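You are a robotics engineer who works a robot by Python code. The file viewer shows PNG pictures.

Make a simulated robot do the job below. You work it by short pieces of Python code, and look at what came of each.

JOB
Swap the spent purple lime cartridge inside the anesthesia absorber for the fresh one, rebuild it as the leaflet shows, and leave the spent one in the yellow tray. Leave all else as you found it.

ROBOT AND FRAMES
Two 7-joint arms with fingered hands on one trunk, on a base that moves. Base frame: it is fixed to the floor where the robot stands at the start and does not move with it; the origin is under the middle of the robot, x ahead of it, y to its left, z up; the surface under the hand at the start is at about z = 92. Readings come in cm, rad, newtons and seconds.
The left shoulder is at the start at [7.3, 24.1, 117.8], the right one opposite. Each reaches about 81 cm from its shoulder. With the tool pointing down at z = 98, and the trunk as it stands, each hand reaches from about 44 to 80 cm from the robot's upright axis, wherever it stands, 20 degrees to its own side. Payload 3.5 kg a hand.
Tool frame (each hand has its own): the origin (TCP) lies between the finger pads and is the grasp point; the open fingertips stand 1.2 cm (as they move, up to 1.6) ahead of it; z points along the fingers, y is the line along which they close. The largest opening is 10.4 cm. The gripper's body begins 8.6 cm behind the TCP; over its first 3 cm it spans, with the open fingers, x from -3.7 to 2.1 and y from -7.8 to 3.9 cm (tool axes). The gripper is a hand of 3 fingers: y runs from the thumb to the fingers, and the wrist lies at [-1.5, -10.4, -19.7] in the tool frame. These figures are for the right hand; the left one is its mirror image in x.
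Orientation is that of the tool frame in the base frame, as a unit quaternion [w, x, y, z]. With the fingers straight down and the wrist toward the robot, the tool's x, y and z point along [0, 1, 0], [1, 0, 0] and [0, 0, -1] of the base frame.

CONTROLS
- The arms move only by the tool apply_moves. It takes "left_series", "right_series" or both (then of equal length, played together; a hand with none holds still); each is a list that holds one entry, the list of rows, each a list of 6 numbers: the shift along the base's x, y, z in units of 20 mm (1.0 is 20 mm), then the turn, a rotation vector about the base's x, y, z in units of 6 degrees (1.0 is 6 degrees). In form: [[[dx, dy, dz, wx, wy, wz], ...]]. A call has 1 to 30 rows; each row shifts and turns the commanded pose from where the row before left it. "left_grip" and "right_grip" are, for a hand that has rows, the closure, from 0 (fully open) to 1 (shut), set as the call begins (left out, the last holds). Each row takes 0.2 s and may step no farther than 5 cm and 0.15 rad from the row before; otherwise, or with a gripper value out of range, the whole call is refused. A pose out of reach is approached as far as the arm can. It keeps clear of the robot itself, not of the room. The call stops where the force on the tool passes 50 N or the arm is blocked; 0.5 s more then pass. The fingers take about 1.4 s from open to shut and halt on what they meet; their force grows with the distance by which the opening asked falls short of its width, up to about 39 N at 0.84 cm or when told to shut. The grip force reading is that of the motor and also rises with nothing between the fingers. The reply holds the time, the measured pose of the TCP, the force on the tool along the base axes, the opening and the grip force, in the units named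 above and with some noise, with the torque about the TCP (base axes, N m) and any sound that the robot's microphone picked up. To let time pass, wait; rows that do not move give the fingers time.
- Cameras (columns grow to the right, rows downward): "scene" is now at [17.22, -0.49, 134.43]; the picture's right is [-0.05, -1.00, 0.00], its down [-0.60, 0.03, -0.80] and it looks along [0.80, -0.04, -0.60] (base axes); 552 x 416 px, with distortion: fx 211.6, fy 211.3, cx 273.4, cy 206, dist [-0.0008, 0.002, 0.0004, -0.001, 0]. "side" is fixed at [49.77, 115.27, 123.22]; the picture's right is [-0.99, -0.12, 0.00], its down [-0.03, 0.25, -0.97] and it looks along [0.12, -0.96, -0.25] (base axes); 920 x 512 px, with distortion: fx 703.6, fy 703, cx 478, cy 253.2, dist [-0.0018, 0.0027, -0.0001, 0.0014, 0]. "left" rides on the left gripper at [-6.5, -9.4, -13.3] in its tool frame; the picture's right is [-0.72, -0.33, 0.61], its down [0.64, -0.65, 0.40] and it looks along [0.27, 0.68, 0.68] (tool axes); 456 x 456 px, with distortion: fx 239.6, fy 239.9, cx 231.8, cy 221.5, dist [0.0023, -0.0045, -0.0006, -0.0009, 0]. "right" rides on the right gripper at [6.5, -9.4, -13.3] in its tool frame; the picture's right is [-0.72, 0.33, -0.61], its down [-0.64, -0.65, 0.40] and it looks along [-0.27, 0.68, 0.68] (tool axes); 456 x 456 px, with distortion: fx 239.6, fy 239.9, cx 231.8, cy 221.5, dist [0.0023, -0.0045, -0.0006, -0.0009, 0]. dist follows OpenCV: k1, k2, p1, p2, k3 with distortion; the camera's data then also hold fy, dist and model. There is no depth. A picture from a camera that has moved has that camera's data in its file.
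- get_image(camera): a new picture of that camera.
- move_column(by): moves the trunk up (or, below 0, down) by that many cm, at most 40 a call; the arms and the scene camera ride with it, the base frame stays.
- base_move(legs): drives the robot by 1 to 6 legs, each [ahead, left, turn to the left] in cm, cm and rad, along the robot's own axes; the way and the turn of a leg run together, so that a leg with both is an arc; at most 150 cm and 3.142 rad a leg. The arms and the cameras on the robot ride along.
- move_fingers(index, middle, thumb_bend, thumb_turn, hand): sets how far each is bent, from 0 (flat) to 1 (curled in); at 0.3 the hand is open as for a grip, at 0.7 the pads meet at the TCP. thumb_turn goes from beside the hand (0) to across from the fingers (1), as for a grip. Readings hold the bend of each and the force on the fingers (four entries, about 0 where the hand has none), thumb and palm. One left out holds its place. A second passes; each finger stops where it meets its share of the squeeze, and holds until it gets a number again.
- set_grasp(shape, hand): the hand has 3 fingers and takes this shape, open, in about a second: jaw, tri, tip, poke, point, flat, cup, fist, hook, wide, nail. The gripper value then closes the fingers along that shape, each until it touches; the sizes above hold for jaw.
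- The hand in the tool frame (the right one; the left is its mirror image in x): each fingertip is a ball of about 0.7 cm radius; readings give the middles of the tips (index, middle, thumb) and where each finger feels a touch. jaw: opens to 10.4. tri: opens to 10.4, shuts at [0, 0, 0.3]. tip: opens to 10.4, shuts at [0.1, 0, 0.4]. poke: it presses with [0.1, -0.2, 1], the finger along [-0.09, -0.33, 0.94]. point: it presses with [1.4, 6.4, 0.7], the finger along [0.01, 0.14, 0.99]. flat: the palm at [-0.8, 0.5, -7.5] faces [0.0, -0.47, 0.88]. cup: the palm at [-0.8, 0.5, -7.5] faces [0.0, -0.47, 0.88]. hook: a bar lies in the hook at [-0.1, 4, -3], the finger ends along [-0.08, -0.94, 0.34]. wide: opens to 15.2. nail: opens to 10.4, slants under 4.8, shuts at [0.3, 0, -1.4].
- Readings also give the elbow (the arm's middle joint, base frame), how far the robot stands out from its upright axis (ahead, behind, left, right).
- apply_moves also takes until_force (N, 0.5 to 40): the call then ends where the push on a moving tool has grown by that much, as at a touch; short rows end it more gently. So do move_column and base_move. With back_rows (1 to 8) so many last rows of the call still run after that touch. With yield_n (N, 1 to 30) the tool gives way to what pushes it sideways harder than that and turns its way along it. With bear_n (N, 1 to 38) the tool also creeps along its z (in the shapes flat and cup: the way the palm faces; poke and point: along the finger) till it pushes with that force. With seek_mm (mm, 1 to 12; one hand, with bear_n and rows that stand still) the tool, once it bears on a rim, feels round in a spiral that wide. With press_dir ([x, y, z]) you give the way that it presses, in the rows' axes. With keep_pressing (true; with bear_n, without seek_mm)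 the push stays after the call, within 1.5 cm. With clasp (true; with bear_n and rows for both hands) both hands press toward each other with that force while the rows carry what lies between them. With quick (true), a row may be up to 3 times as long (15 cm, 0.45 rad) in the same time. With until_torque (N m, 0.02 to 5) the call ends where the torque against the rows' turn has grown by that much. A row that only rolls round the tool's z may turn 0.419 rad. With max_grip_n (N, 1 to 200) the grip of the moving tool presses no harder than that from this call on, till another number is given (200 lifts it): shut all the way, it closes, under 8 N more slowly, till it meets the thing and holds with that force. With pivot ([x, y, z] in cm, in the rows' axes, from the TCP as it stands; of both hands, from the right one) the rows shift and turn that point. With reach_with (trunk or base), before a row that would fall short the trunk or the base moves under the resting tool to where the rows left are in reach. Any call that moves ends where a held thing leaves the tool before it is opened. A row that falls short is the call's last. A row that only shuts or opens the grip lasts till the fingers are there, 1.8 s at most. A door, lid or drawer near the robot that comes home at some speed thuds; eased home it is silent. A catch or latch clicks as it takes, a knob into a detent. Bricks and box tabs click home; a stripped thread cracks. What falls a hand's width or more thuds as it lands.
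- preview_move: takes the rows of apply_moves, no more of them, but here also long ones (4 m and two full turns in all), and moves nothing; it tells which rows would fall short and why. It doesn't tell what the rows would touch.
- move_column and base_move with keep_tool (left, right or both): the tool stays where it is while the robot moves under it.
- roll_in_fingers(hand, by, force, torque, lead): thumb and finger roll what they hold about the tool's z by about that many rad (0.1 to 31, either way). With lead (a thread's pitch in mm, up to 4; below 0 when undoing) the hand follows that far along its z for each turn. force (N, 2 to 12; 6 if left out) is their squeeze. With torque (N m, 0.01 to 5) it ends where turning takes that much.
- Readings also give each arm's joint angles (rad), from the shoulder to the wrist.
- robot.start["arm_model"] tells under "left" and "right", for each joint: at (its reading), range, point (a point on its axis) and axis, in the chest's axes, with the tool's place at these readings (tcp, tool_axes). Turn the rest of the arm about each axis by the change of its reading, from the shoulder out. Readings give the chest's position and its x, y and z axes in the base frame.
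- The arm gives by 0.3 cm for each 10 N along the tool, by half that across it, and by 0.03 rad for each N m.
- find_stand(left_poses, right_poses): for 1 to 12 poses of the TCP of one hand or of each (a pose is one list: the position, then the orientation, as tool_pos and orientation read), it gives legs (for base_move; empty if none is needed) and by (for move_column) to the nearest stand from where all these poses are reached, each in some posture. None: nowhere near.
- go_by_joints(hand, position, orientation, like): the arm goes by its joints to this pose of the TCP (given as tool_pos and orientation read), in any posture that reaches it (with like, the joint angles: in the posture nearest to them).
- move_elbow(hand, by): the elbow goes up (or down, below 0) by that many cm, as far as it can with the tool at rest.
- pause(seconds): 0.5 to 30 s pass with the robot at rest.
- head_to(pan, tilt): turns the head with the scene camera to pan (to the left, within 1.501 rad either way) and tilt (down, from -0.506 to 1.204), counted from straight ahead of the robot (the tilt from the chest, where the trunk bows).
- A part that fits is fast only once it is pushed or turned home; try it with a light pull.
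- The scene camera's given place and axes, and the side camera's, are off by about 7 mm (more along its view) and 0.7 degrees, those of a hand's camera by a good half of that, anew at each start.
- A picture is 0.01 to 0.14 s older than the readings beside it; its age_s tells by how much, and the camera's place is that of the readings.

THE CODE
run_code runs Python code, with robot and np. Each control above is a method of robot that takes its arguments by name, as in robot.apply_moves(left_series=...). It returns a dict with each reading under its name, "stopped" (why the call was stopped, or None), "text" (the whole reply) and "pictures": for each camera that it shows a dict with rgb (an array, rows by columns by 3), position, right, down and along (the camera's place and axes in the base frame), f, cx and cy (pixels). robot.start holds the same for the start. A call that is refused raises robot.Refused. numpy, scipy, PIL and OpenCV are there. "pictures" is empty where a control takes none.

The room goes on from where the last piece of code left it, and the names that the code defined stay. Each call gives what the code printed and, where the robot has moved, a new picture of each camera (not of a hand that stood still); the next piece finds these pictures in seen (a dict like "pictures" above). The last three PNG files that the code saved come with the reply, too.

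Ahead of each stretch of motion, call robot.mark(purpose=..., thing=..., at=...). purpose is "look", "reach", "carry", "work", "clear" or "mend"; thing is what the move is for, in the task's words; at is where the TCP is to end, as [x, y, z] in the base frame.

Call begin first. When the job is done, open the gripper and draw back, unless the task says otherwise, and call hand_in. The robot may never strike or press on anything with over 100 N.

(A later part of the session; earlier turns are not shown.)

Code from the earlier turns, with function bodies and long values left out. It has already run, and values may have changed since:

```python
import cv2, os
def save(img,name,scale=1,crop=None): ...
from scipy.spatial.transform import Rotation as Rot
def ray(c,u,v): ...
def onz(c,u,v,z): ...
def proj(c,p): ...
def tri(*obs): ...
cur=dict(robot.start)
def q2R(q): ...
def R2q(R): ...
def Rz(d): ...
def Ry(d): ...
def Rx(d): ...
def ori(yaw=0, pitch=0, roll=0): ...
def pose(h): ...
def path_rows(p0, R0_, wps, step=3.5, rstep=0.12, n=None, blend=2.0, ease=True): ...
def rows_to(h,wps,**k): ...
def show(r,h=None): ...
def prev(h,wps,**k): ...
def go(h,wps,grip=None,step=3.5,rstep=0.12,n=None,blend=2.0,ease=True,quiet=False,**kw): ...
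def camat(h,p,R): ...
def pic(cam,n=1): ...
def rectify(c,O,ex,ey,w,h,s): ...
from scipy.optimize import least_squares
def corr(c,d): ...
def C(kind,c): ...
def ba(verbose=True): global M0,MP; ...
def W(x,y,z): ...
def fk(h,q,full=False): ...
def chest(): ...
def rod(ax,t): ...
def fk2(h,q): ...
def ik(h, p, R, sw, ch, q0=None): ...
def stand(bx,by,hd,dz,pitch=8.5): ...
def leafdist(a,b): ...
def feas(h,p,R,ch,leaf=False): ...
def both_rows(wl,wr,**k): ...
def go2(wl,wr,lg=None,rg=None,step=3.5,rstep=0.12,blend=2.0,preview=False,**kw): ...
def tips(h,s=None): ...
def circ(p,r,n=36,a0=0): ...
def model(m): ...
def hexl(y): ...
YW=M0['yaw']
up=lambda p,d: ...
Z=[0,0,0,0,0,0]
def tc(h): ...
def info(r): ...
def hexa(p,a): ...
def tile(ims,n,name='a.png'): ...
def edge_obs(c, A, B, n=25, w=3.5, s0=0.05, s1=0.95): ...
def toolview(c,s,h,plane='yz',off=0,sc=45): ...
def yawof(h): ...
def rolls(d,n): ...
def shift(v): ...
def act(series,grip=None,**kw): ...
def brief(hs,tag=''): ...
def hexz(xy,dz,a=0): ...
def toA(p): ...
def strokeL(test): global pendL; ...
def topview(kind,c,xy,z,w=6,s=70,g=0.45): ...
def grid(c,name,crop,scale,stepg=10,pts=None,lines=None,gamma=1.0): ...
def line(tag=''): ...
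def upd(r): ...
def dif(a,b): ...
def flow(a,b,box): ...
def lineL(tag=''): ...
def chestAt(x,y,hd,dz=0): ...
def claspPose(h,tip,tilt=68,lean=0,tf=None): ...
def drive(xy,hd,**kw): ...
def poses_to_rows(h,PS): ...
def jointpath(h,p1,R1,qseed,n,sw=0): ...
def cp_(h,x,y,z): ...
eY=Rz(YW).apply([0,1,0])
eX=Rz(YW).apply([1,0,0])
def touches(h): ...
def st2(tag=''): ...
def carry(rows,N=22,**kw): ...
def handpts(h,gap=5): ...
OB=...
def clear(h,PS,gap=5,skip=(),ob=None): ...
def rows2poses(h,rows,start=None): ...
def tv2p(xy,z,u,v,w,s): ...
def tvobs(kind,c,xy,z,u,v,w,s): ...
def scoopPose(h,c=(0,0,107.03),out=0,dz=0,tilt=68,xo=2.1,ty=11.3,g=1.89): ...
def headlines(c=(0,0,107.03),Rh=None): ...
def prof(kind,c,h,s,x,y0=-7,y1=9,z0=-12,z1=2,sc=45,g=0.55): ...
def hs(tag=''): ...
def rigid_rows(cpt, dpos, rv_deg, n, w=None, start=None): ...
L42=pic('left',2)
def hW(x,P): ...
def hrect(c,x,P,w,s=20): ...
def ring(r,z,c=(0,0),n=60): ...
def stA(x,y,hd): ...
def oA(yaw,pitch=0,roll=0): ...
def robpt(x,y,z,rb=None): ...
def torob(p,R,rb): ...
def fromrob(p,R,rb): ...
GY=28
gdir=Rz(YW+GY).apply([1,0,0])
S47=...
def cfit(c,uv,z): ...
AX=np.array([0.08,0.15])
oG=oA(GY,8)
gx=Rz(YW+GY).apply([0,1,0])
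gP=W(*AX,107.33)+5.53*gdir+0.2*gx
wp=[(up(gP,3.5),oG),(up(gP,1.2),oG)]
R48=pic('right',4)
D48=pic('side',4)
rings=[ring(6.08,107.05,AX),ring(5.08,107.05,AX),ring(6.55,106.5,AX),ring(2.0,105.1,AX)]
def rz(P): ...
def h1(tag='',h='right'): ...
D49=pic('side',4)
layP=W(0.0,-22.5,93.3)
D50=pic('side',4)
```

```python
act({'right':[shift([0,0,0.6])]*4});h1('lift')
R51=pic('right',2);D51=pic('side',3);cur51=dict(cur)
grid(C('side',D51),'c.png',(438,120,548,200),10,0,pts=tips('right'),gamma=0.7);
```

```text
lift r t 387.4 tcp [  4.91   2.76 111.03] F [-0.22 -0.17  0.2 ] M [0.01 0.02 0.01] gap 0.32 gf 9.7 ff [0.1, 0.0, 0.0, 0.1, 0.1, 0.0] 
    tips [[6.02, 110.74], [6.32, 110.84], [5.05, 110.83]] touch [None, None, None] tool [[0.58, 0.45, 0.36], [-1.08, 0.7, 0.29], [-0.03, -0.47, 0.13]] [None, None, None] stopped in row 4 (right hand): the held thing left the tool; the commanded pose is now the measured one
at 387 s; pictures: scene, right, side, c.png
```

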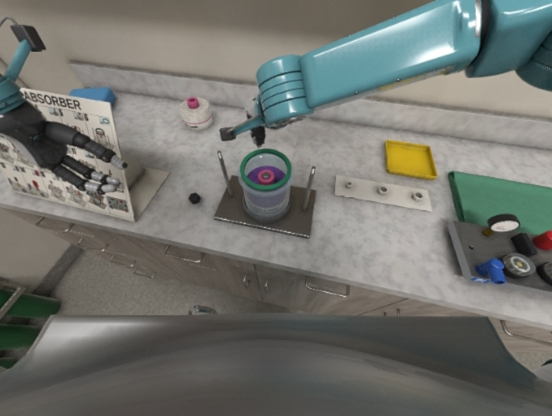

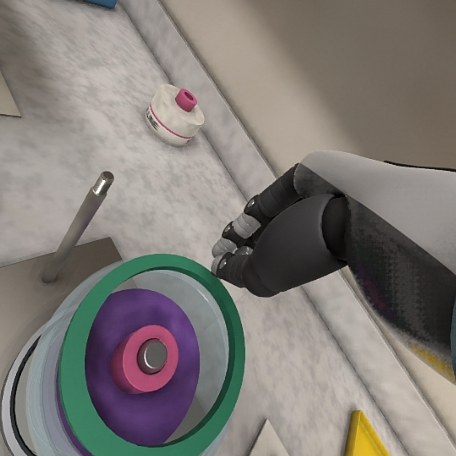

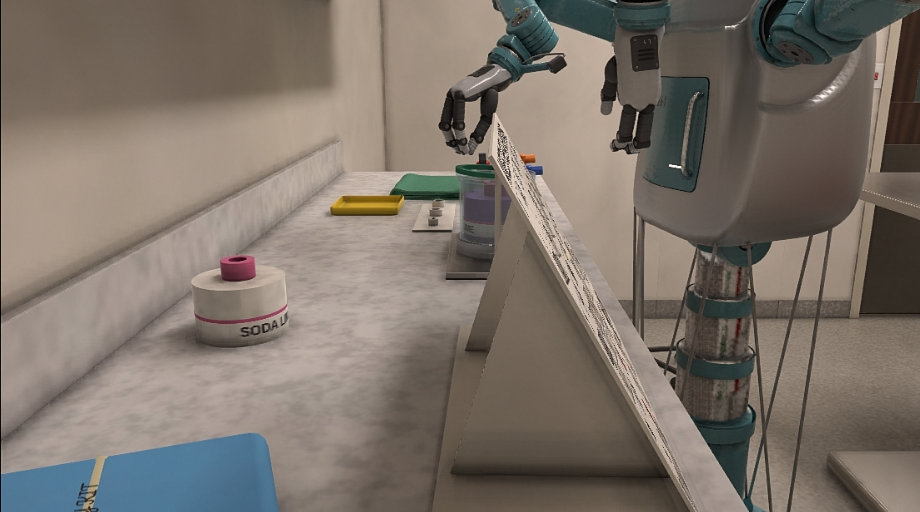

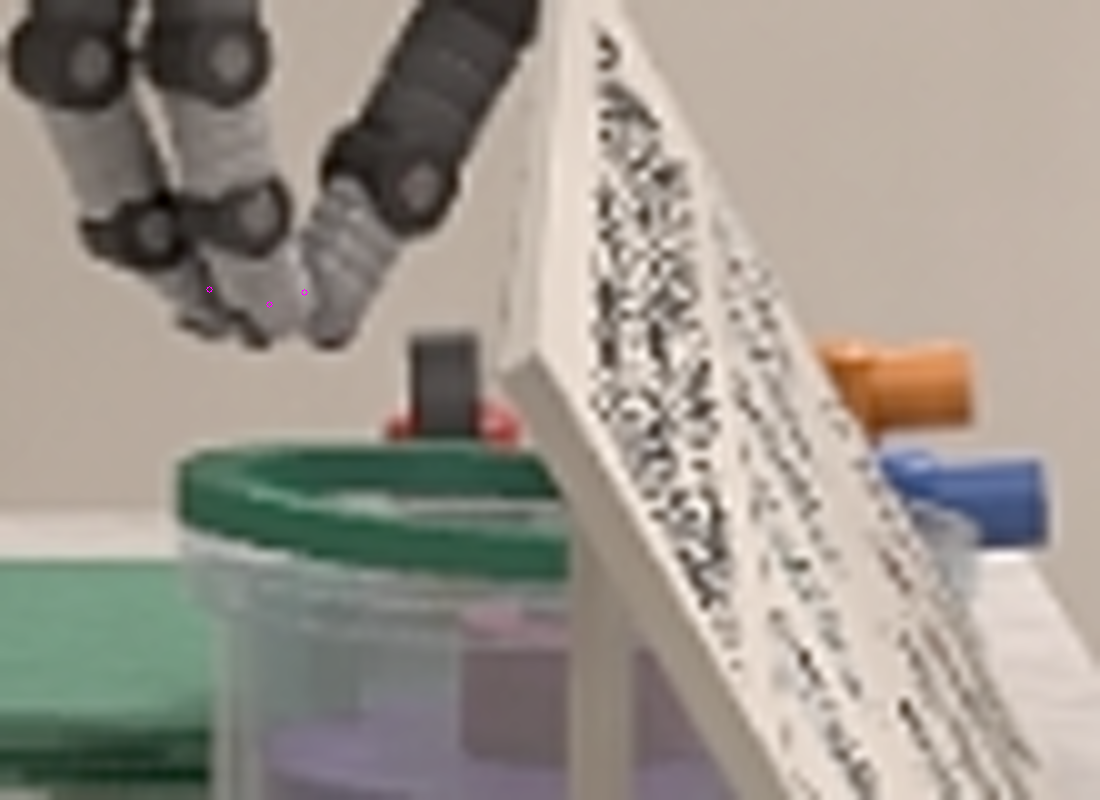

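```python
R52=pic('right',4);D52=pic('side',6);S52=pic('scene',6);L52=pic('left',4)
def greenmask(c):
    a=c['rgb'].astype(float);return (a[...,1]-0.5*(a[...,0]+a[...,2]))/(a.sum(2)/3+8)
def ringpts(x,r,dz,n=120):
    t=np.linspace(0,2*np.pi,n);P=np.c_[r*np.cos(t),r*np.sin(t),dz+0*t]
    Q=Rot.from_rotvec(np.radians([x[3],x[4],0])).apply(P)+x[:3];return np.array([W(*q) for q in Q])
def ringmask(c,x,ri=5.08,ro=6.08,hh=0.8,ss=4):
    H,Wd=c['rgb'].shape[:2];m=np.zeros((H*ss,Wd*ss),np.uint8)
    L=[((proj(c,ringpts(x,r,dz,61))+0.5)*ss-0.5)*16 for r,dz in[(ri,0),(ro,0),(ro,-hh),(ri,-hh)]]
    for a,b in[(0,1),(1,2),(3,0)]:
        for i in range(60): cv2.fillConvexPoly(m,np.array([L[a][i],L[a][i+1],L[b][i+1],L[b][i]]).round().astype(np.int32),255,cv2.LINE_8,4)
    return cv2.resize(m,(Wd,H),interpolation=cv2.INTER_AREA)/255.
def ringfit(obs,x0,free=(0,1,2,3,4),**kw):
    x0=np.array(x0,float);T=[]
    for c,excl in obs:
        g=np.clip((greenmask(c)-0.08)/0.17,0,1);m=ringmask(c,x0,**kw);wt=cv2.dilate((m>0).astype(np.uint8),np.ones((15,15)))>0
        for x_0,y_0,x_1,y_1 in excl: wt[y_0:y_1,x_0:x_1]=False
        T.append((c,cv2.GaussianBlur(g,(0,0),1.0),wt))
    def f(v):
        x=x0.copy();x[list(free)]=v
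        return np.concatenate([(cv2.GaussianBlur(ringmask(c,x,**kw),(0,0),1.0)-g)[wt] for c,g,wt in T])
    st=np.array([.03,.03,.03,.3,.3])[list(free)]
    s=least_squares(f,x0[list(free)],jac=lambda v:np.stack([(f(v+d)-f(v-d))/(2*np.abs(d).sum()) for d in np.diag(st)],1),loss='soft_l1',f_scale=0.2,max_nfev=15)
    x=x0.copy();x[list(free)]=s.x;return x,s.cost
import time;t0=time.time()
xs,cst=ringfit([(C('right',R48),[(190,230,300,330)]),(C('scene',S47),[(270,140,320,175)])],[0.05,0.1,107.05,0,0]);print('seated',xs,cst,time.time()-t0)
xg,cst=ringfit([(C('right',R52),[(205,200,300,300)]),(C('scene',S52),[])],[0.5,0.2,107.2,0,-3]);print('now',xg,cst)
ln=[ringpts(xg,6.08,0),ringpts(xg,5.08,0),ringpts(xg,6.08,-0.8),ring(6.55,106.5,AX)]
grid(C('right',R52),'a.png',(30,230,270,456),4,0,lines=ln,gamma=0.8);grid(C('side',D52),'c.png',(448,150,548,195),11,0,lines=ln,gamma=0.7);
```

```text
seated [ -0.01   0.08 107.07   0.13  -0.27] 19.650349189821362 2.406592845916748
now [  0.63   0.04 107.31   1.17  -3.94] 18.07706334169652
at 387 s; pictures: a.png, c.png
```

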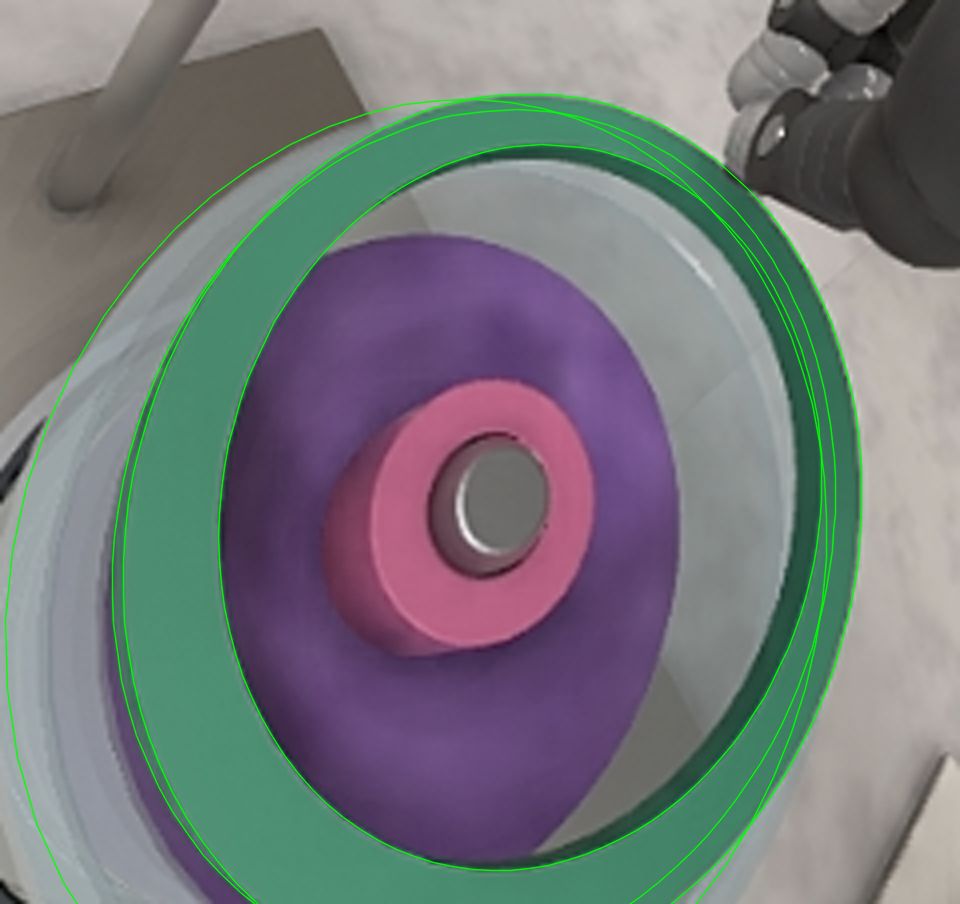

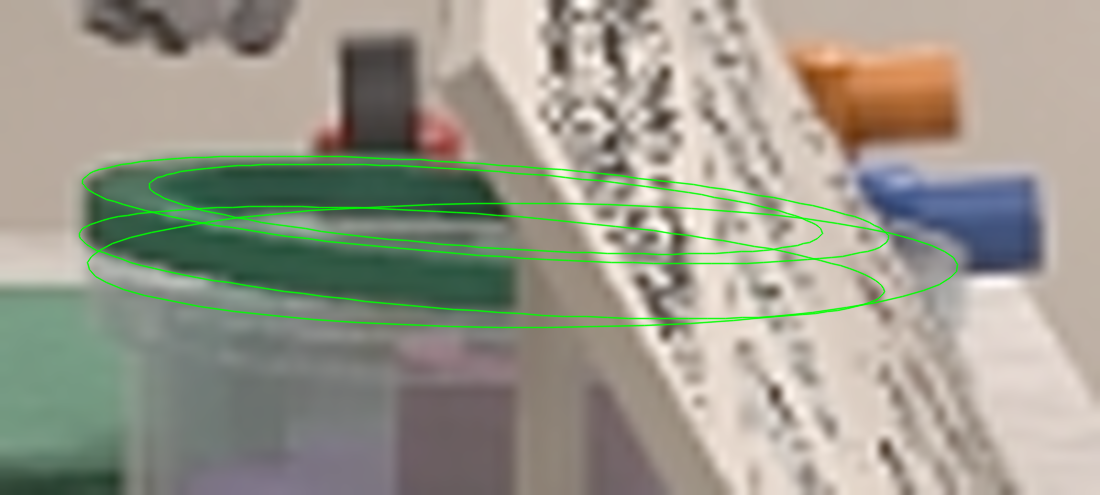

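```python
gP=W(xg[0],xg[1],107.5)+5.56*gdir+0.2*gx
robot.mark(purpose='mend',thing='green top gasket',at=gP.tolist())
go('right',[(up(gP,1.6),oG),(gP,oG)],grip=0.76,step=0.9,blend=0.5,quiet=True);h1('down')
act({'right':[Z]},0.98,max_grip_n=11);act({'right':[Z,Z]});h1('shut')
R53=pic('right',2);D53=pic('side',3)
a=grid(C('side',D53),'t.png',(438,130,548,195),9,0,pts=tips('right'),gamma=0.7)
t=cur.get('right_touch')
if t and t[0] and t[2] and cur['right_finger_gap']>0.5:
    robot.mark(purpose='carry',thing='green top gasket',at=W(17,-31,93.5).tolist())
    act({'right':[shift([0,0,0.3])]*2+[shift([0,0,0.6])]*4});h1('lift')
R54=pic('right',2);D54=pic('side',3);S54=pic('scene',3);cur54=dict(cur)
b=grid(C('side',D54),'t.png',(438,130,548,195),9,0,pts=tips('right'),gamma=0.7);tile([a,b],1,'a.png')
```

```text
down r t 389.0 tcp [  5.32   2.87 107.41] F [0.15 0.38 0.7 ] M [ 0.01  0.02 -0.01] gap 2.32 gf 0.1 ff [0.0, 0.0, 0.0, 0.1, 0.0, 0.1] 
    tips [[7.83, 107.23], [8.0, 107.33], [4.0, 106.76]] touch [None, None, None] tool [[0.58, 1.87, 0.44], [-1.17, 1.97, 0.36], [0.02, -1.98, 0.38]] [None, None, None] 
shut r t 391.3 tcp [  5.35   2.85 107.41] F [ 0.52  0.05 -0.12] M [ 0.03 -0.   -0.02] gap 0.62 gf 10.9 ff [7.9, 2.0, 0.0, 0.0, 9.6, 0.1] 
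    tips [[6.96, 107.08], [7.17, 107.28], [5.04, 107.0]] touch [[6.5, 107.06], [6.56, 107.14], [5.65, 107.01]] tool [[0.65, 0.96, 0.47], [-1.18, 1.1, 0.29], [-0.01, -0.93, 0.28]] [[0.49, 0.51, 0.42], [-1.11, 0.48, 0.34], [-0.06, -0.33, 0.36]] 
lift r t 393.0 tcp [  5.31   2.98 110.43] F [ 0.09 -0.11 -0.5 ] M [-0.01 -0.05  0.01] gap 0.62 gf 11.1 ff [7.6, 2.1, 0.1, 0.0, 9.7, 0.0] 
    tips [[6.99, 110.1], [7.17, 110.3], [4.98, 109.96]] touch [[6.42, 110.14], [6.6, 110.27], [5.55, 110.1]] tool [[0.65, 0.96, 0.47], [-1.18, 1.1, 0.29], [-0.05, -1.02, 0.33]] [[0.49, 0.41, 0.35], [-1.12, 0.54, 0.24], [0.03, -0.44, 0.27]]
at 393 s; pictures: scene, right, side, a.png
```

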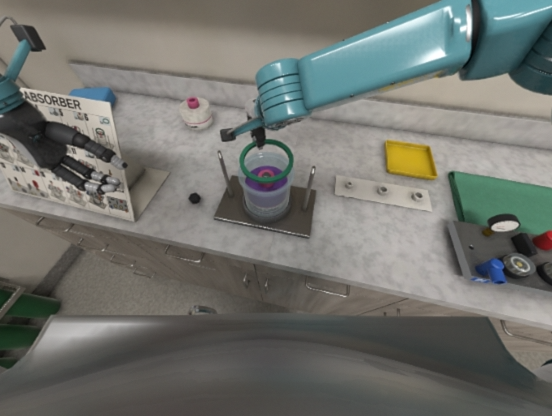

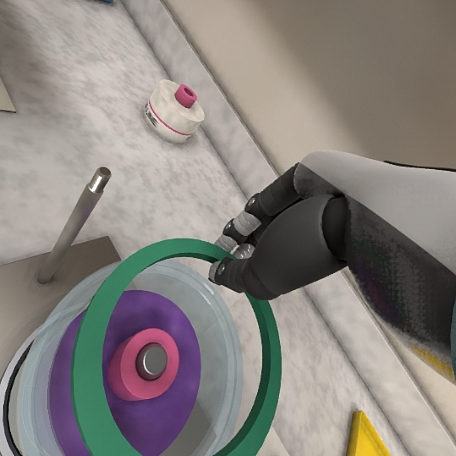

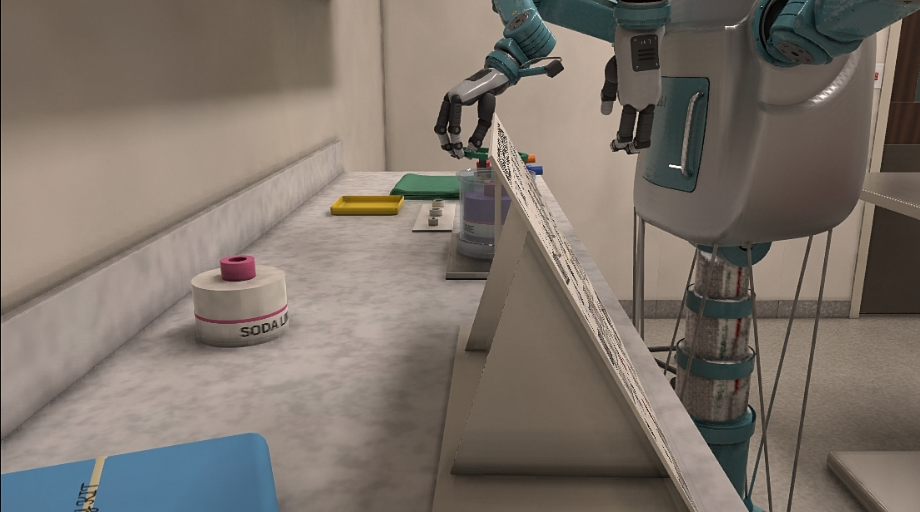

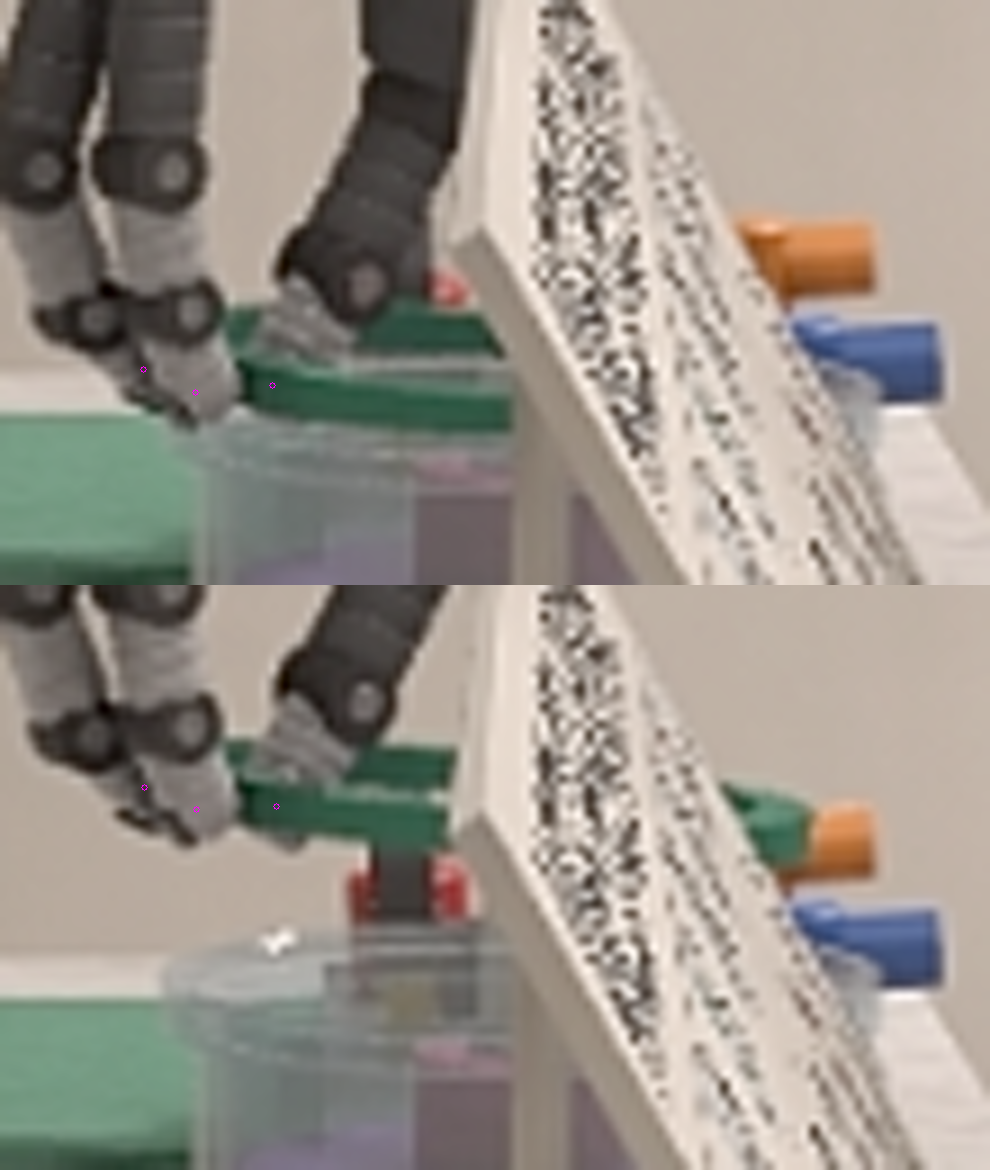

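```python
xh,cst=ringfit([(C('right',R54),[(205,220,300,330)]),(C('scene',S54),[(250,130,275,150)])],[0.6,0.1,110.2,1,-5]);print('held',xh,cst)
def topmap(c,x0,x1,y0,y1,z,s=30,g=0.8,step=2):
    im=rectify(c,W(x1,y1,z),-eY,-eX,y1-y0,x1-x0,s);im=(255*(im/255.)**g).astype(np.uint8).copy()
    for x in range(int(np.ceil(x0/step))*step,int(x1)+1,step):
        for y in range(int(np.ceil(y0/step))*step,int(y1)+1,step):
            cv2.drawMarker(im,(int((y1-y)*s),int((x1-x)*s)),(0,255,255),cv2.MARKER_CROSS,5)
        cv2.putText(im,str(x),(0,int((x1-x)*s)+4),0,0.4,(255,0,0),1)
    for y in range(int(np.ceil(y0/step))*step,int(y1)+1,step): cv2.putText(im,str(y),(int((y1-y)*s)-10,12),0,0.4,(255,0,0),1)
    return im
a=topmap(C('scene',S52),4,38,-54,-16,92.6,18);b=topmap(C('left',L42),4,38,-54,-16,92.6,18)
c=topmap(C('scene',S52),4,38,-54,-16,94.1,18);d=topmap(C('left',L42),4,38,-54,-16,94.1,18)
tile([a,b,c,d],2,'a.png')
```

```text
held [  0.67  -0.13 110.2    0.75  -5.94] 29.114387256256236
at 393 s; pictures: a.png
```

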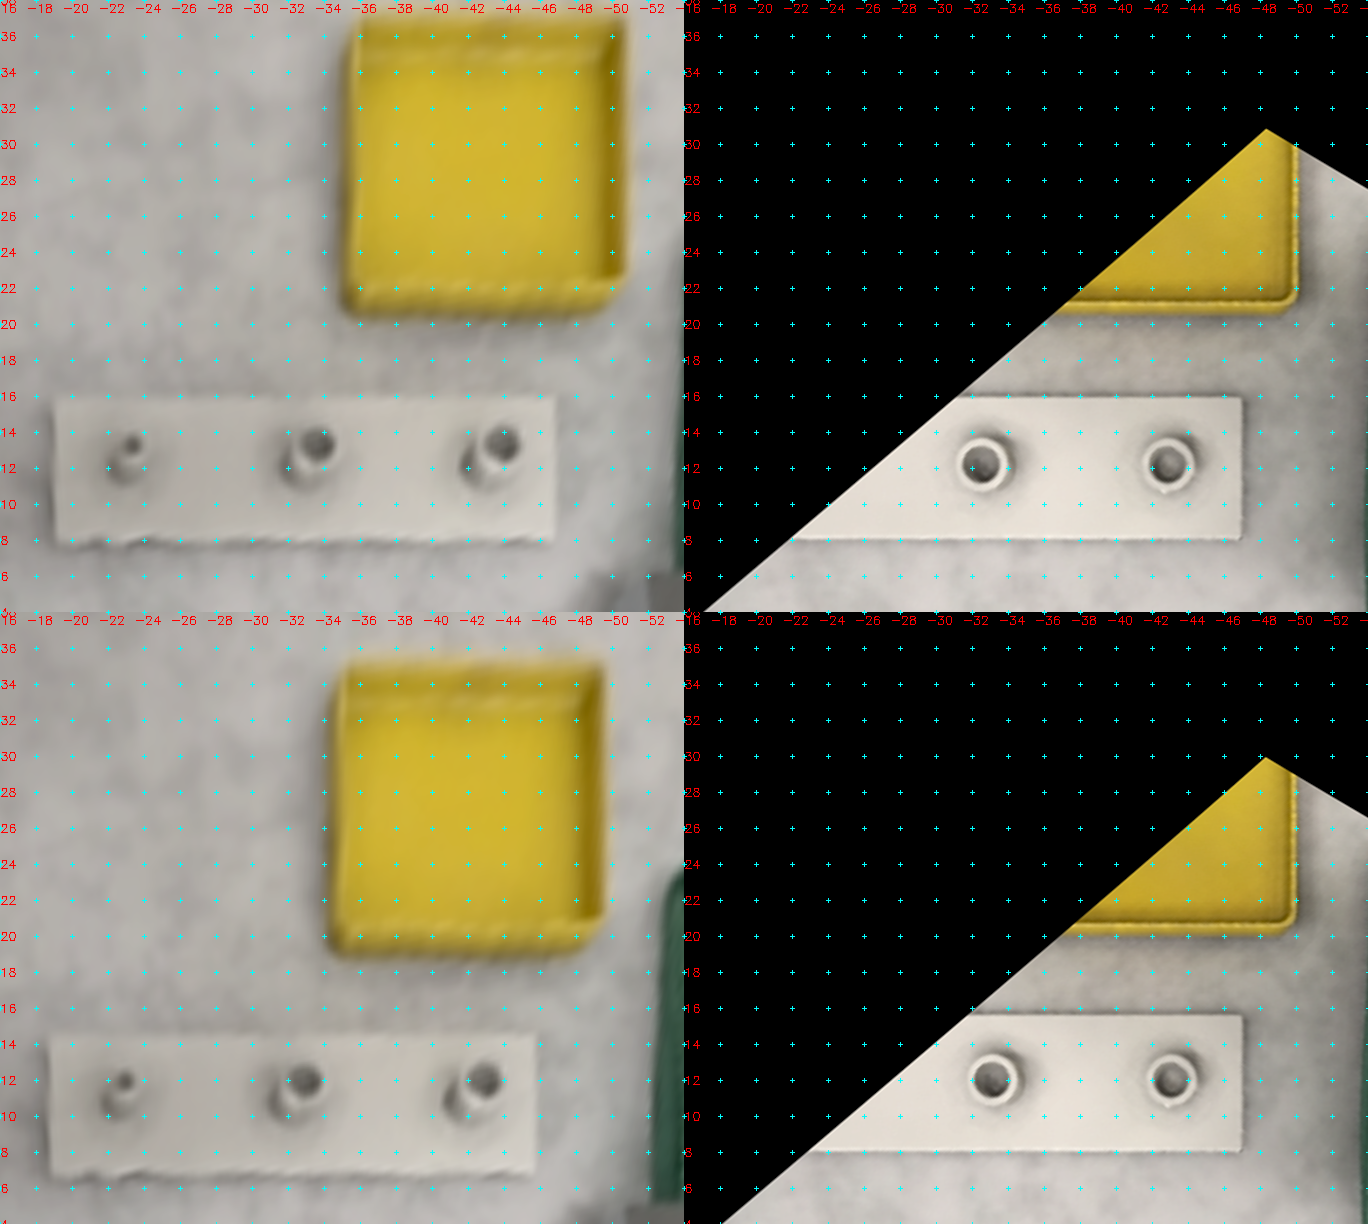

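```python
def ringT(x): return W(*x[:3]),Rz(YW)*Rot.from_rotvec(np.radians([x[3],x[4],0]))
def toolFor(obj_now,obj_goal,h='right',tool=None):
    p,R=tool or pose(h);Q=obj_goal[1]*obj_now[1].inv();return obj_goal[0]+Q.apply(p-obj_now[0]),Q*R
ringHeld=(ringT(xh),pose('right'))
goal=(W(12.9,-32.7,92.6+0.8+0.3),Rz(YW-10)*Ry(-1))
pT,RT=toolFor(ringT(xh),goal);print(toA(pT),RT.as_matrix()[:,2],Rz(-YW).apply(RT.as_matrix()[:,1]))
p0=pose('right')[0]
wp=[(up(p0,4.2),None),(W(13,-21,114),RT),(up(pT,6),RT),(up(pT,0.8),RT)]
rows=rows_to('right',wp,step=3,rstep=0.1,blend=3)
PS=rows2poses('right',rows);print(len(rows),clear('right',PS,1))
rc=pose('right')[1].inv().apply(ringT(xh)[0]-p0)
for p,R in PS: print(toA(p+R.apply(rc)),end=' ')
t=robot.preview_move(right_series=[rows])['text'];print(t)
if 'every row' in t:
    act({'right':rows});h1('over')
    if cur['stopped'] is None:
        act({'right':[shift([0,0,-0.3])]*5},until_force=2.0);h1('touch')
R55=pic('right',2);D55=pic('side',3);cur55=dict(cur)
grid(C('side',D55),'c.png',(385,170,475,240),10,0,pts=tips('right'),gamma=0.7);
```

```text
[ 18.01 -30.44  93.49] [ 0.04  0.05 -1.  ] [0.95 0.31 0.06]
19 {'head': (1.4, 0, 24), 'gauge': (-0.3, 0, 0), 'cap': (0.5, 4, 24), 'domes': (2.7, 0, 29), 'can': (3.5, 0, 24), 'counter': (0.7, 18, 24)}
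[  0.67  -0.13 111.66] [  0.86  -0.72 113.95] [  1.55  -2.99 114.37] [  2.38  -5.68 114.35] [  3.22  -8.36 114.33] [  4.05 -11.04 114.31] [  4.89 -13.73 114.28] [  5.73 -16.41 114.26] [  6.58 -19.09 114.24] [  7.42 -21.7  114.1 ] [  8.25 -23.84 112.98] [  9.07 -25.47 110.81] [  9.88 -27.   108.46] [ 10.69 -28.53 106.1 ] [ 11.5  -30.06 103.75] [ 12.31 -31.58 101.39] [ 12.81 -32.54  98.82] [ 12.9  -32.7   95.96] [ 12.9 -32.7  94.5] every row is in reach
right fingertips at the last pose, as now bent (base frame): [[83.7, -28.0, 94.0], [84.6, -29.5, 94.1], [82.3, -29.4, 94.0]]
over r t 397.3 tcp [ 18.08 -30.52  94.3 ] F [-0.48  0.97  0.1 ] M [ 0.01 -0.03  0.01] gap 0.56 gf 11.6 ff [7.4, 1.8, 0.1, 0.0, 9.2, 0.0] 
    tips [[35.15, 93.9], [36.96, 94.04], [35.4, 93.91]] touch [[35.2, 93.8], [36.73, 94.0], [35.51, 93.9]] tool [[0.65, 0.96, 0.47], [-1.18, 1.1, 0.29], [-0.05, -1.02, 0.33]] [[0.47, 0.46, 0.54], [-1.09, 0.51, 0.3], [-0.04, -0.41, 0.38]] 
touch r t 398.9 tcp [ 18.08 -30.51  93.35] F [-0.32 -0.16 -0.5 ] M [ 0.01  0.01 -0.03] gap 0.56 gf 10.7 ff [7.7, 1.8, 0.0, 0.0, 10.1, 0.0] 
    tips [[35.14, 92.95], [36.95, 93.08], [35.44, 92.95]] touch [[35.09, 92.99], [36.79, 93.01], [35.43, 93.05]] tool [[0.65, 0.96, 0.47], [-1.18, 1.1, 0.29], [-0.08, -0.88, 0.35]] [[0.58, 0.49, 0.41], [-1.14, 0.58, 0.34], [0.03, -0.42, 0.28]] stopped in row 5 (right hand): the force on the tool changed by as much as was asked; the commanded pose now lies on the row's line, as far along as the tool got
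at 399 s; pictures: scene, right, side, c.png
```

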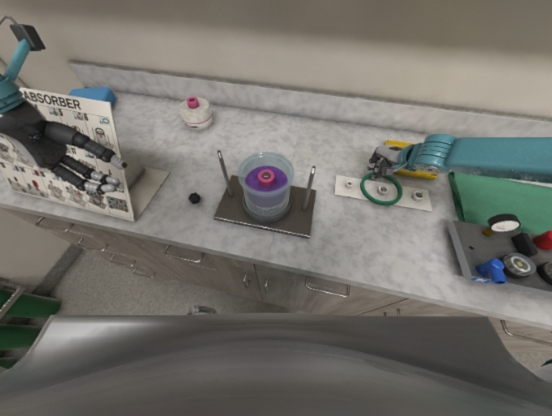

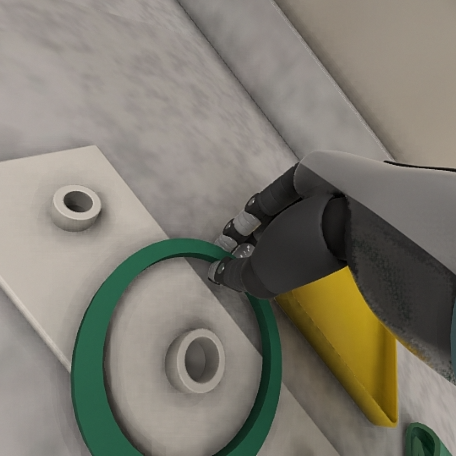

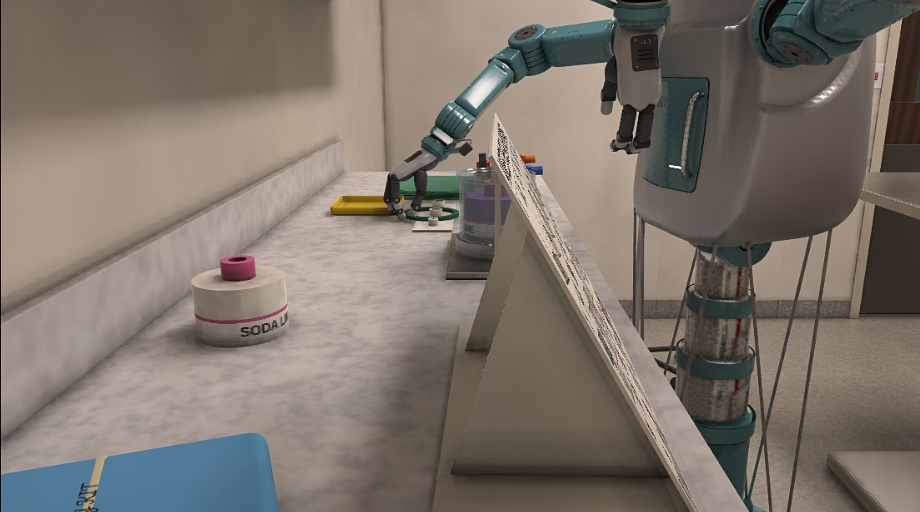

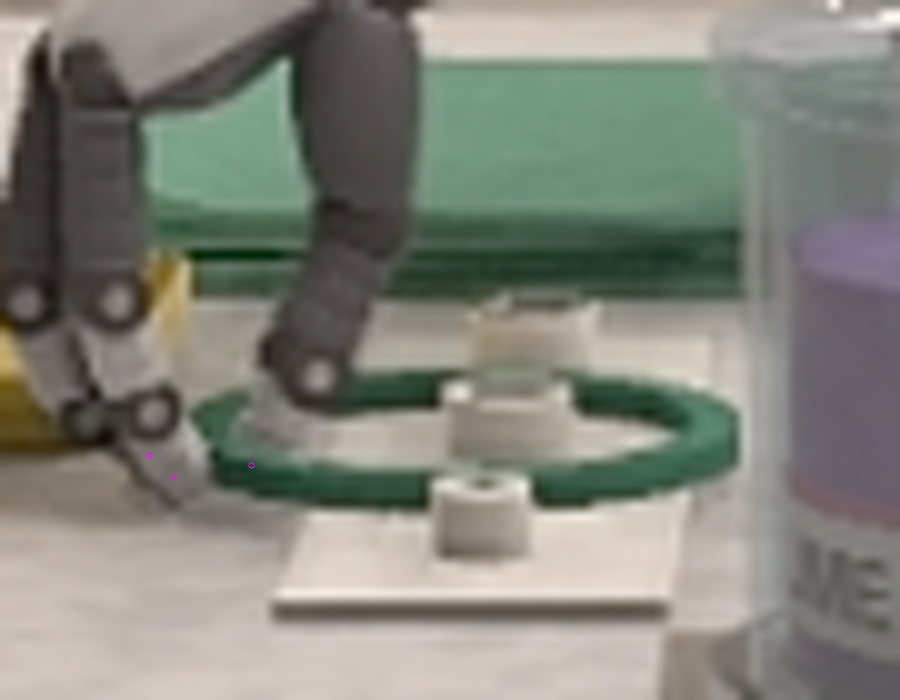

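```python
layS=dict(cur)
robot.mark(purpose='clear',thing='green top gasket',at=up(pose('right')[0],5).tolist())
act({'right':[Z]},0.79);h1('open')
AX=np.array([0.02,0.1]);CY=18;oC=oA(CY,4)
def collarPose(xy,ztop,R): return W(xy[0],xy[1],ztop-0.6)+R.apply([0.22,-0.05,0])
cP=collarPose(AX,105.1,oC)
robot.mark(purpose='reach',thing='spent purple cartridge',at=cP.tolist())
p0,R0_=pose('right')
act({'right':[shift([0,0,0.8]),shift([0,0,1.6])]})
wp=[(W(15,-20,112),oC),(W(4,-3,115.5),oC),(up(cP,8),oC),(up(cP,4.2),oC)]
rows=rows_to('right',wp,step=4,rstep=0.12,blend=4)
OB2={k:OB[k] for k in('rodR','rodL','can','base','counter','shelf')}
print(len(rows),clear('right',rows2poses('right',rows),4.7,ob=OB2))
t=robot.preview_move(right_series=[rows])['text'];print(t)
if 'every row' in t:
    act({'right':rows},0.545);h1('over')
R56=pic('right',4);S56=pic('scene',4);cur56=dict(cur)
grid(C('right',R56),'a.png',(60,180,340,456),4,0,lines=[ring(2.0,105.1,AX),ring(5.33,103.05,AX),ring(6.55,106.7,AX),ring(5.6,106.25,AX)],pts=tips('right'),gamma=0.8);
```

```text
open r t 400.4 tcp [ 18.27 -30.55  93.38] F [1.64 0.21 0.9 ] M [0.01 0.02 0.  ] gap 2.27 gf 0.1 ff [0.0, 0.0, 0.0, 0.1, 5.2, 0.1] 
    tips [[35.55, 93.15], [37.17, 93.06], [35.37, 93.18]] touch [None, None, [34.95, 92.57]] tool [[0.6, 1.8, 0.35], [-1.07, 1.85, 0.39], [-0.05, -1.81, 0.09]] [None, None, [0.26, -2.45, 0.68]] 
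14 {'rodR': (4.7, 9, 24), 'can': (0.3, 13, 24), 'counter': (3.6, 0, 24)}
every row is in reach
right fingertips at the last pose, as now bent (base frame): [[62.7, 0.6, 108.4], [63.4, -0.9, 108.4], [59.4, -1.6, 108.2]]
over r t 404.5 tcp [ -0.2    0.55 108.69] F [-0.91  0.02  0.1 ] M [0.   0.01 0.  ] gap 4.63 gf 0.1 ff [0.1, 0.0, 0.0, 0.1, 0.0, 0.0] 
    tips [[3.28, 108.46], [3.09, 108.5], [3.27, 108.19]] touch [None, None, None] tool [[0.59, 3.14, 0.44], [-1.04, 3.09, 0.41], [0.04, -3.18, 0.28]] [None, None, None]
at 405 s; pictures: scene, right, side, a.png
```

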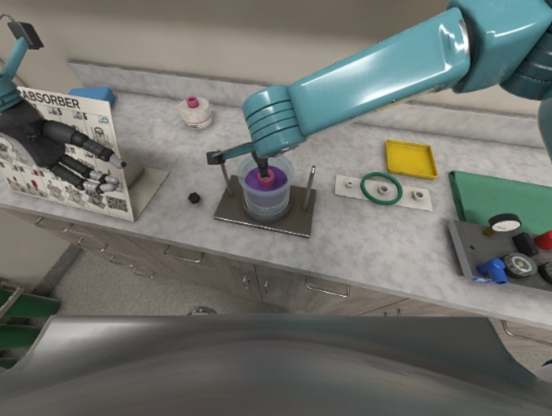

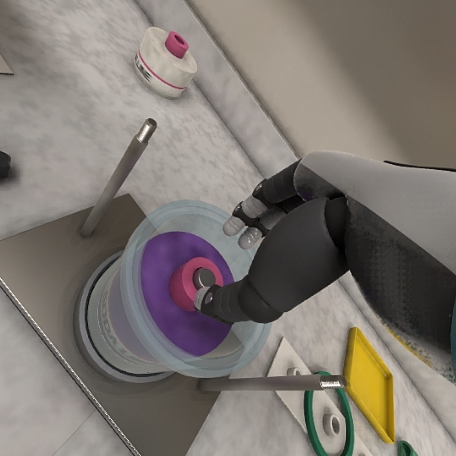

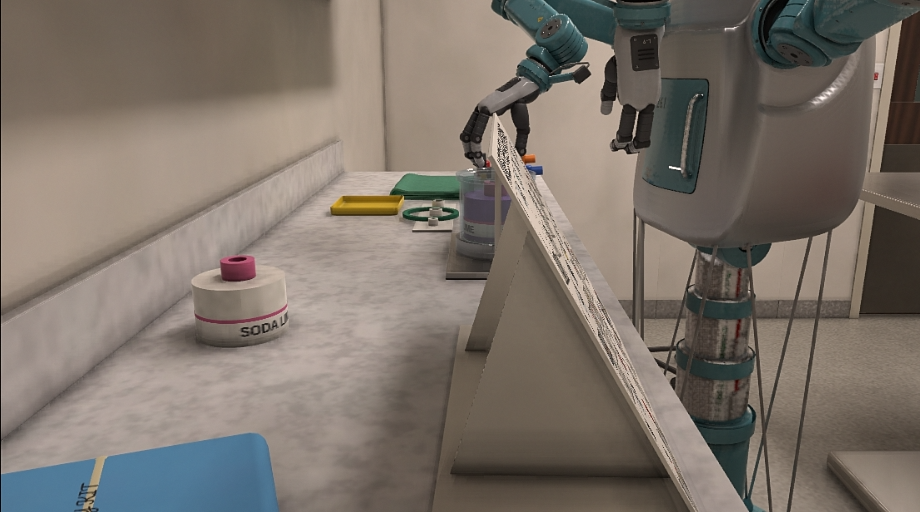

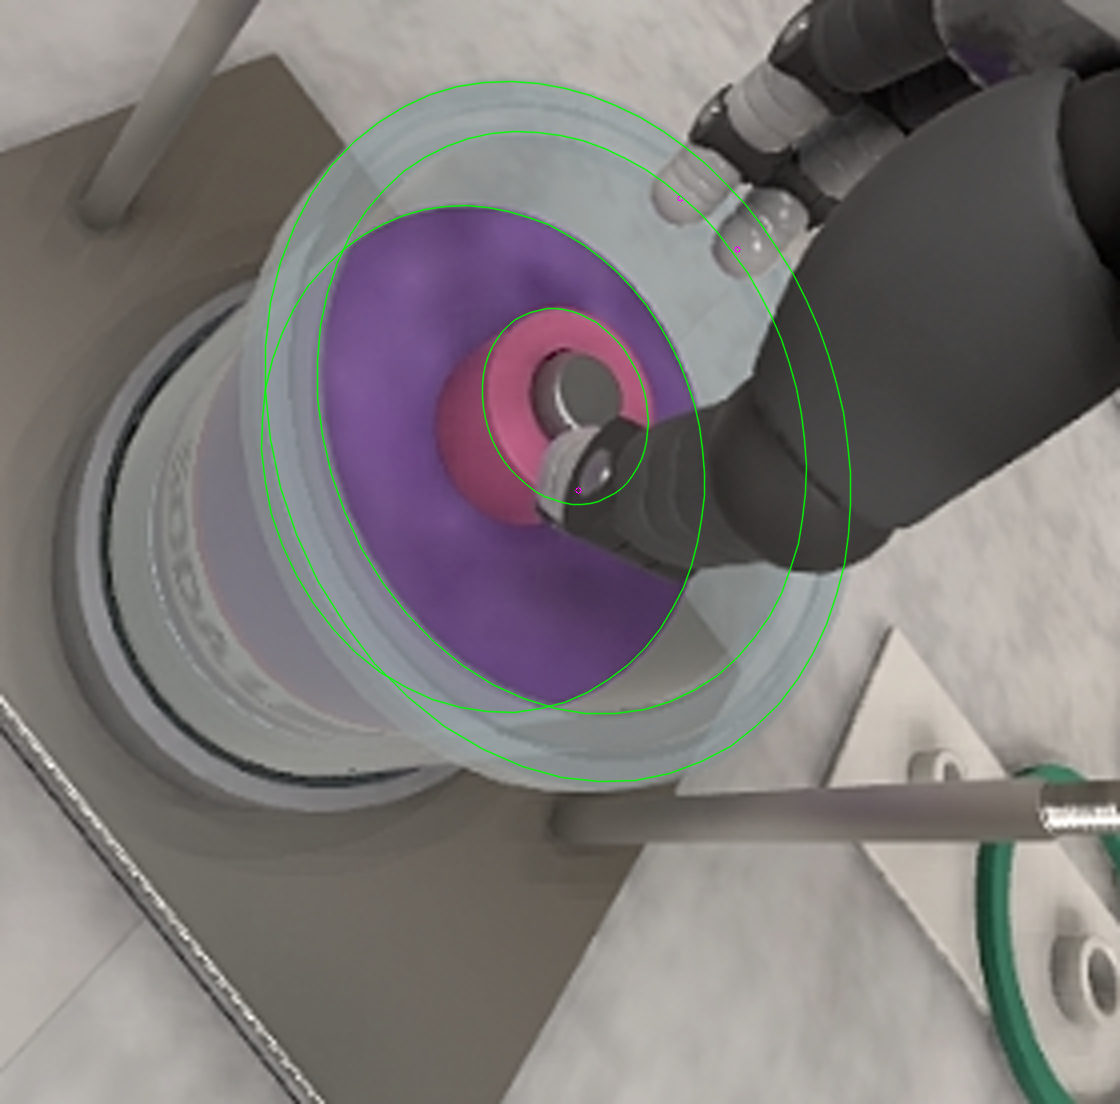

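```python
go('right',[(cP,oC)],step=1.2,quiet=True,until_force=5);h1('down')
if cur['stopped'] is None:
    act({'right':[Z]},0.78,max_grip_n=13);h1('shut')
    gripC=dict(cur);R57=pic('right',3)
    robot.mark(purpose='carry',thing='spent purple cartridge',at=W(27.9,-42.4,100.9).tolist())
    act({'right':[Z]+[shift([0,0,0.3])]*2+[shift([0,0,0.5])]*3},until_force=12);h1('lift')
R58=pic('right',2);D58=pic('side',3)
grid(C('side',D58),'c.png',(438,135,548,265),7,10,gamma=0.7);
```

```text
down r t 406.7 tcp [  0.14  -0.   104.41] F [-0.45 -0.34 -0.8 ] M [-0.02  0.01 -0.01] gap 4.63 gf 0.1 ff [0.0, 0.0, 0.0, 0.1, 0.0, 0.1] 
    tips [[3.27, 104.19], [3.4, 104.22], [3.08, 103.91]] touch [None, None, None] tool [[0.59, 3.14, 0.44], [-1.04, 3.09, 0.41], [0.04, -3.18, 0.28]] [None, None, None] 
shut r t 407.9 tcp [  0.12  -0.   104.46] F [-1.13 -0.26 -0.05] M [-0.03  0.05 -0.03] gap 3.4 gf 13.2 ff [7.1, 2.8, 0.0, 0.0, 11.5, 0.0] 
    tips [[2.53, 104.28], [2.86, 104.33], [2.34, 103.97]] touch [[1.98, 104.29], [2.26, 104.25], [1.81, 104.0]] tool [[0.59, 2.41, 0.35], [-1.15, 2.48, 0.3], [0.07, -2.43, 0.32]] [[0.52, 1.87, 0.3], [-0.9, 1.94, 0.35], [-0.04, -1.89, 0.33]] 
lift r t 409.6 tcp [  0.14   0.06 106.49] F [-1.54 -0.2  -5.5 ] M [-0.06 -0.01  0.  ] gap 3.28 gf 12.8 ff [7.1, 2.7, 0.0, 0.1, 10.8, 0.1] 
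    tips [[2.58, 106.3], [2.81, 106.26], [2.3, 106.01]] touch [[2.1, 106.34], [2.19, 106.35], [1.79, 106.06]] tool [[0.59, 2.41, 0.35], [-1.08, 2.43, 0.39], [0.07, -2.43, 0.32]] [[0.54, 1.93, 0.27], [-0.9, 1.84, 0.26], [0.04, -1.92, 0.31]]
at 410 s; pictures: scene, right, side, c.png
```

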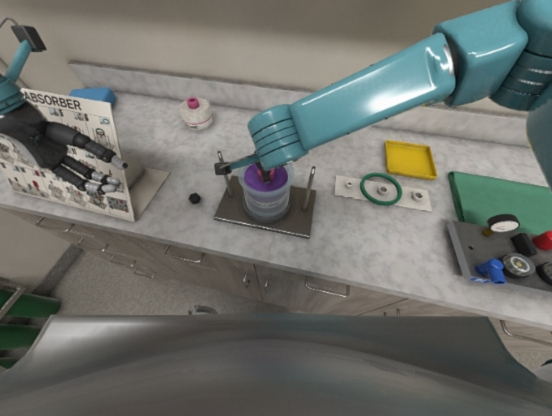

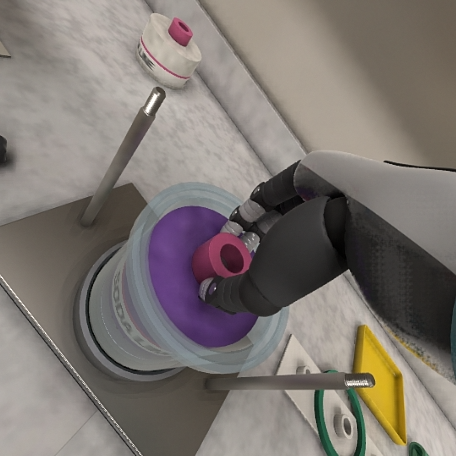

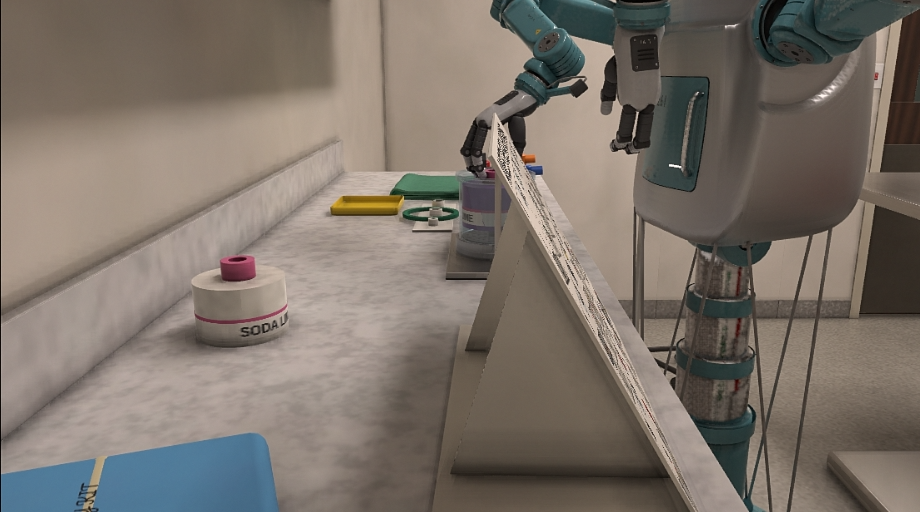

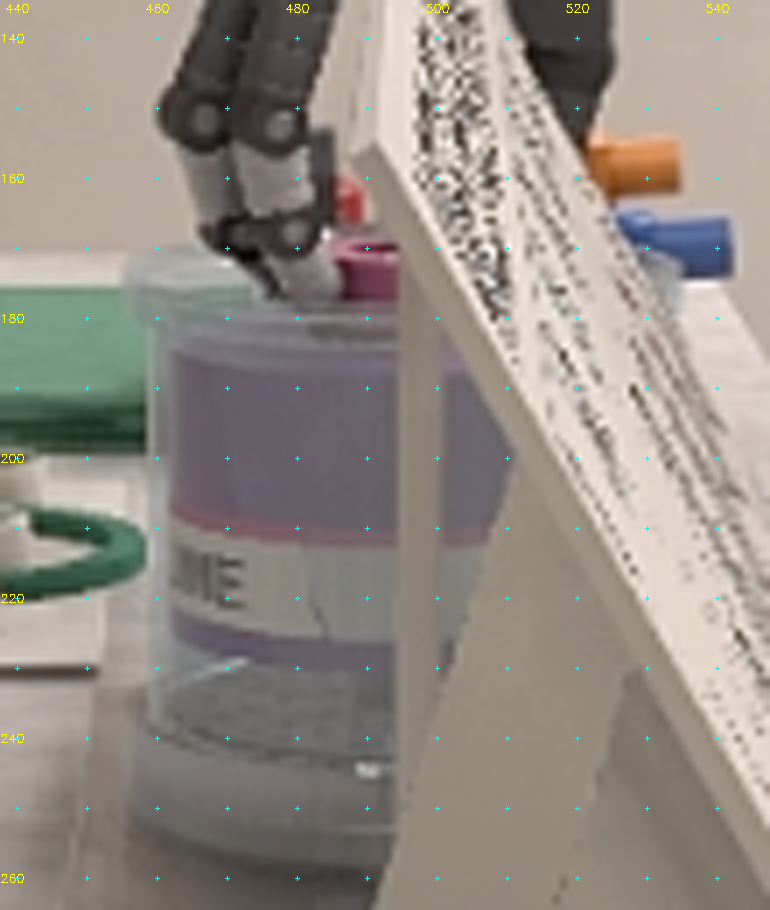

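```python
p0,R0_=pose('right')
p1=p0-0.2*eX
rows=[shift(-0.2*eX+[0,0,1.0])]+[shift([0,0,1.8])]*5
act({'right':rows},max_grip_n=15);h1('out')
oT=oA(5,4)
tP=W(27.9,-42.4,100.7)+oT.apply([0.2,0,0])
wp=[(W(2,-0.5,117.3),R0_),(W(13,-6,116),oA(14,4)),(up(tP,8)+3*eY-1.5*eX,oT),(up(tP,4),oT),(up(tP,1.0),oT)]
rows=rows_to('right',wp,step=3,rstep=0.1,blend=3)
PS=rows2poses('right',rows);print(len(rows),clear('right',PS,3.4,ob=OB2),'rod',min(np.hypot(*(toA(p)[:2]-[0,-10.7])) for p,R in PS))
t=robot.preview_move(right_series=[rows])['text'];print(t)
D59=pic('side',2);R59=pic('right',2)
grid(C('side',D59),'c.png',(438,90,548,265),5,10,gamma=0.7,lines=[ring(5.33,toA(pose('right')[0])[2]-8.2,AX)]);
```

```text
out r t 411.5 tcp [  0.     0.04 116.57] F [ 0.04  0.3  -5.4 ] M [0.   0.01 0.  ] gap 3.34 gf 15.3 ff [8.2, 3.6, 0.0, 0.0, 11.8, 0.0] 
    tips [[2.47, 116.27], [2.62, 116.52], [2.44, 116.09]] touch [[1.94, 116.45], [2.08, 116.42], [1.97, 116.09]] tool [[0.68, 2.4, 0.46], [-1.05, 2.4, 0.22], [0.07, -2.43, 0.32]] [[0.58, 1.89, 0.25], [-0.88, 1.88, 0.28], [0.01, -1.96, 0.35]] 
21 {} rod 10.031757706668188
every row is in reach
right fingertips at the last pose, as now bent (base frame): [[96.6, -38.1, 101.6], [97.0, -39.8, 101.6], [92.1, -39.8, 101.3]]
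at 411 s; pictures: scene, right, side, c.png
```

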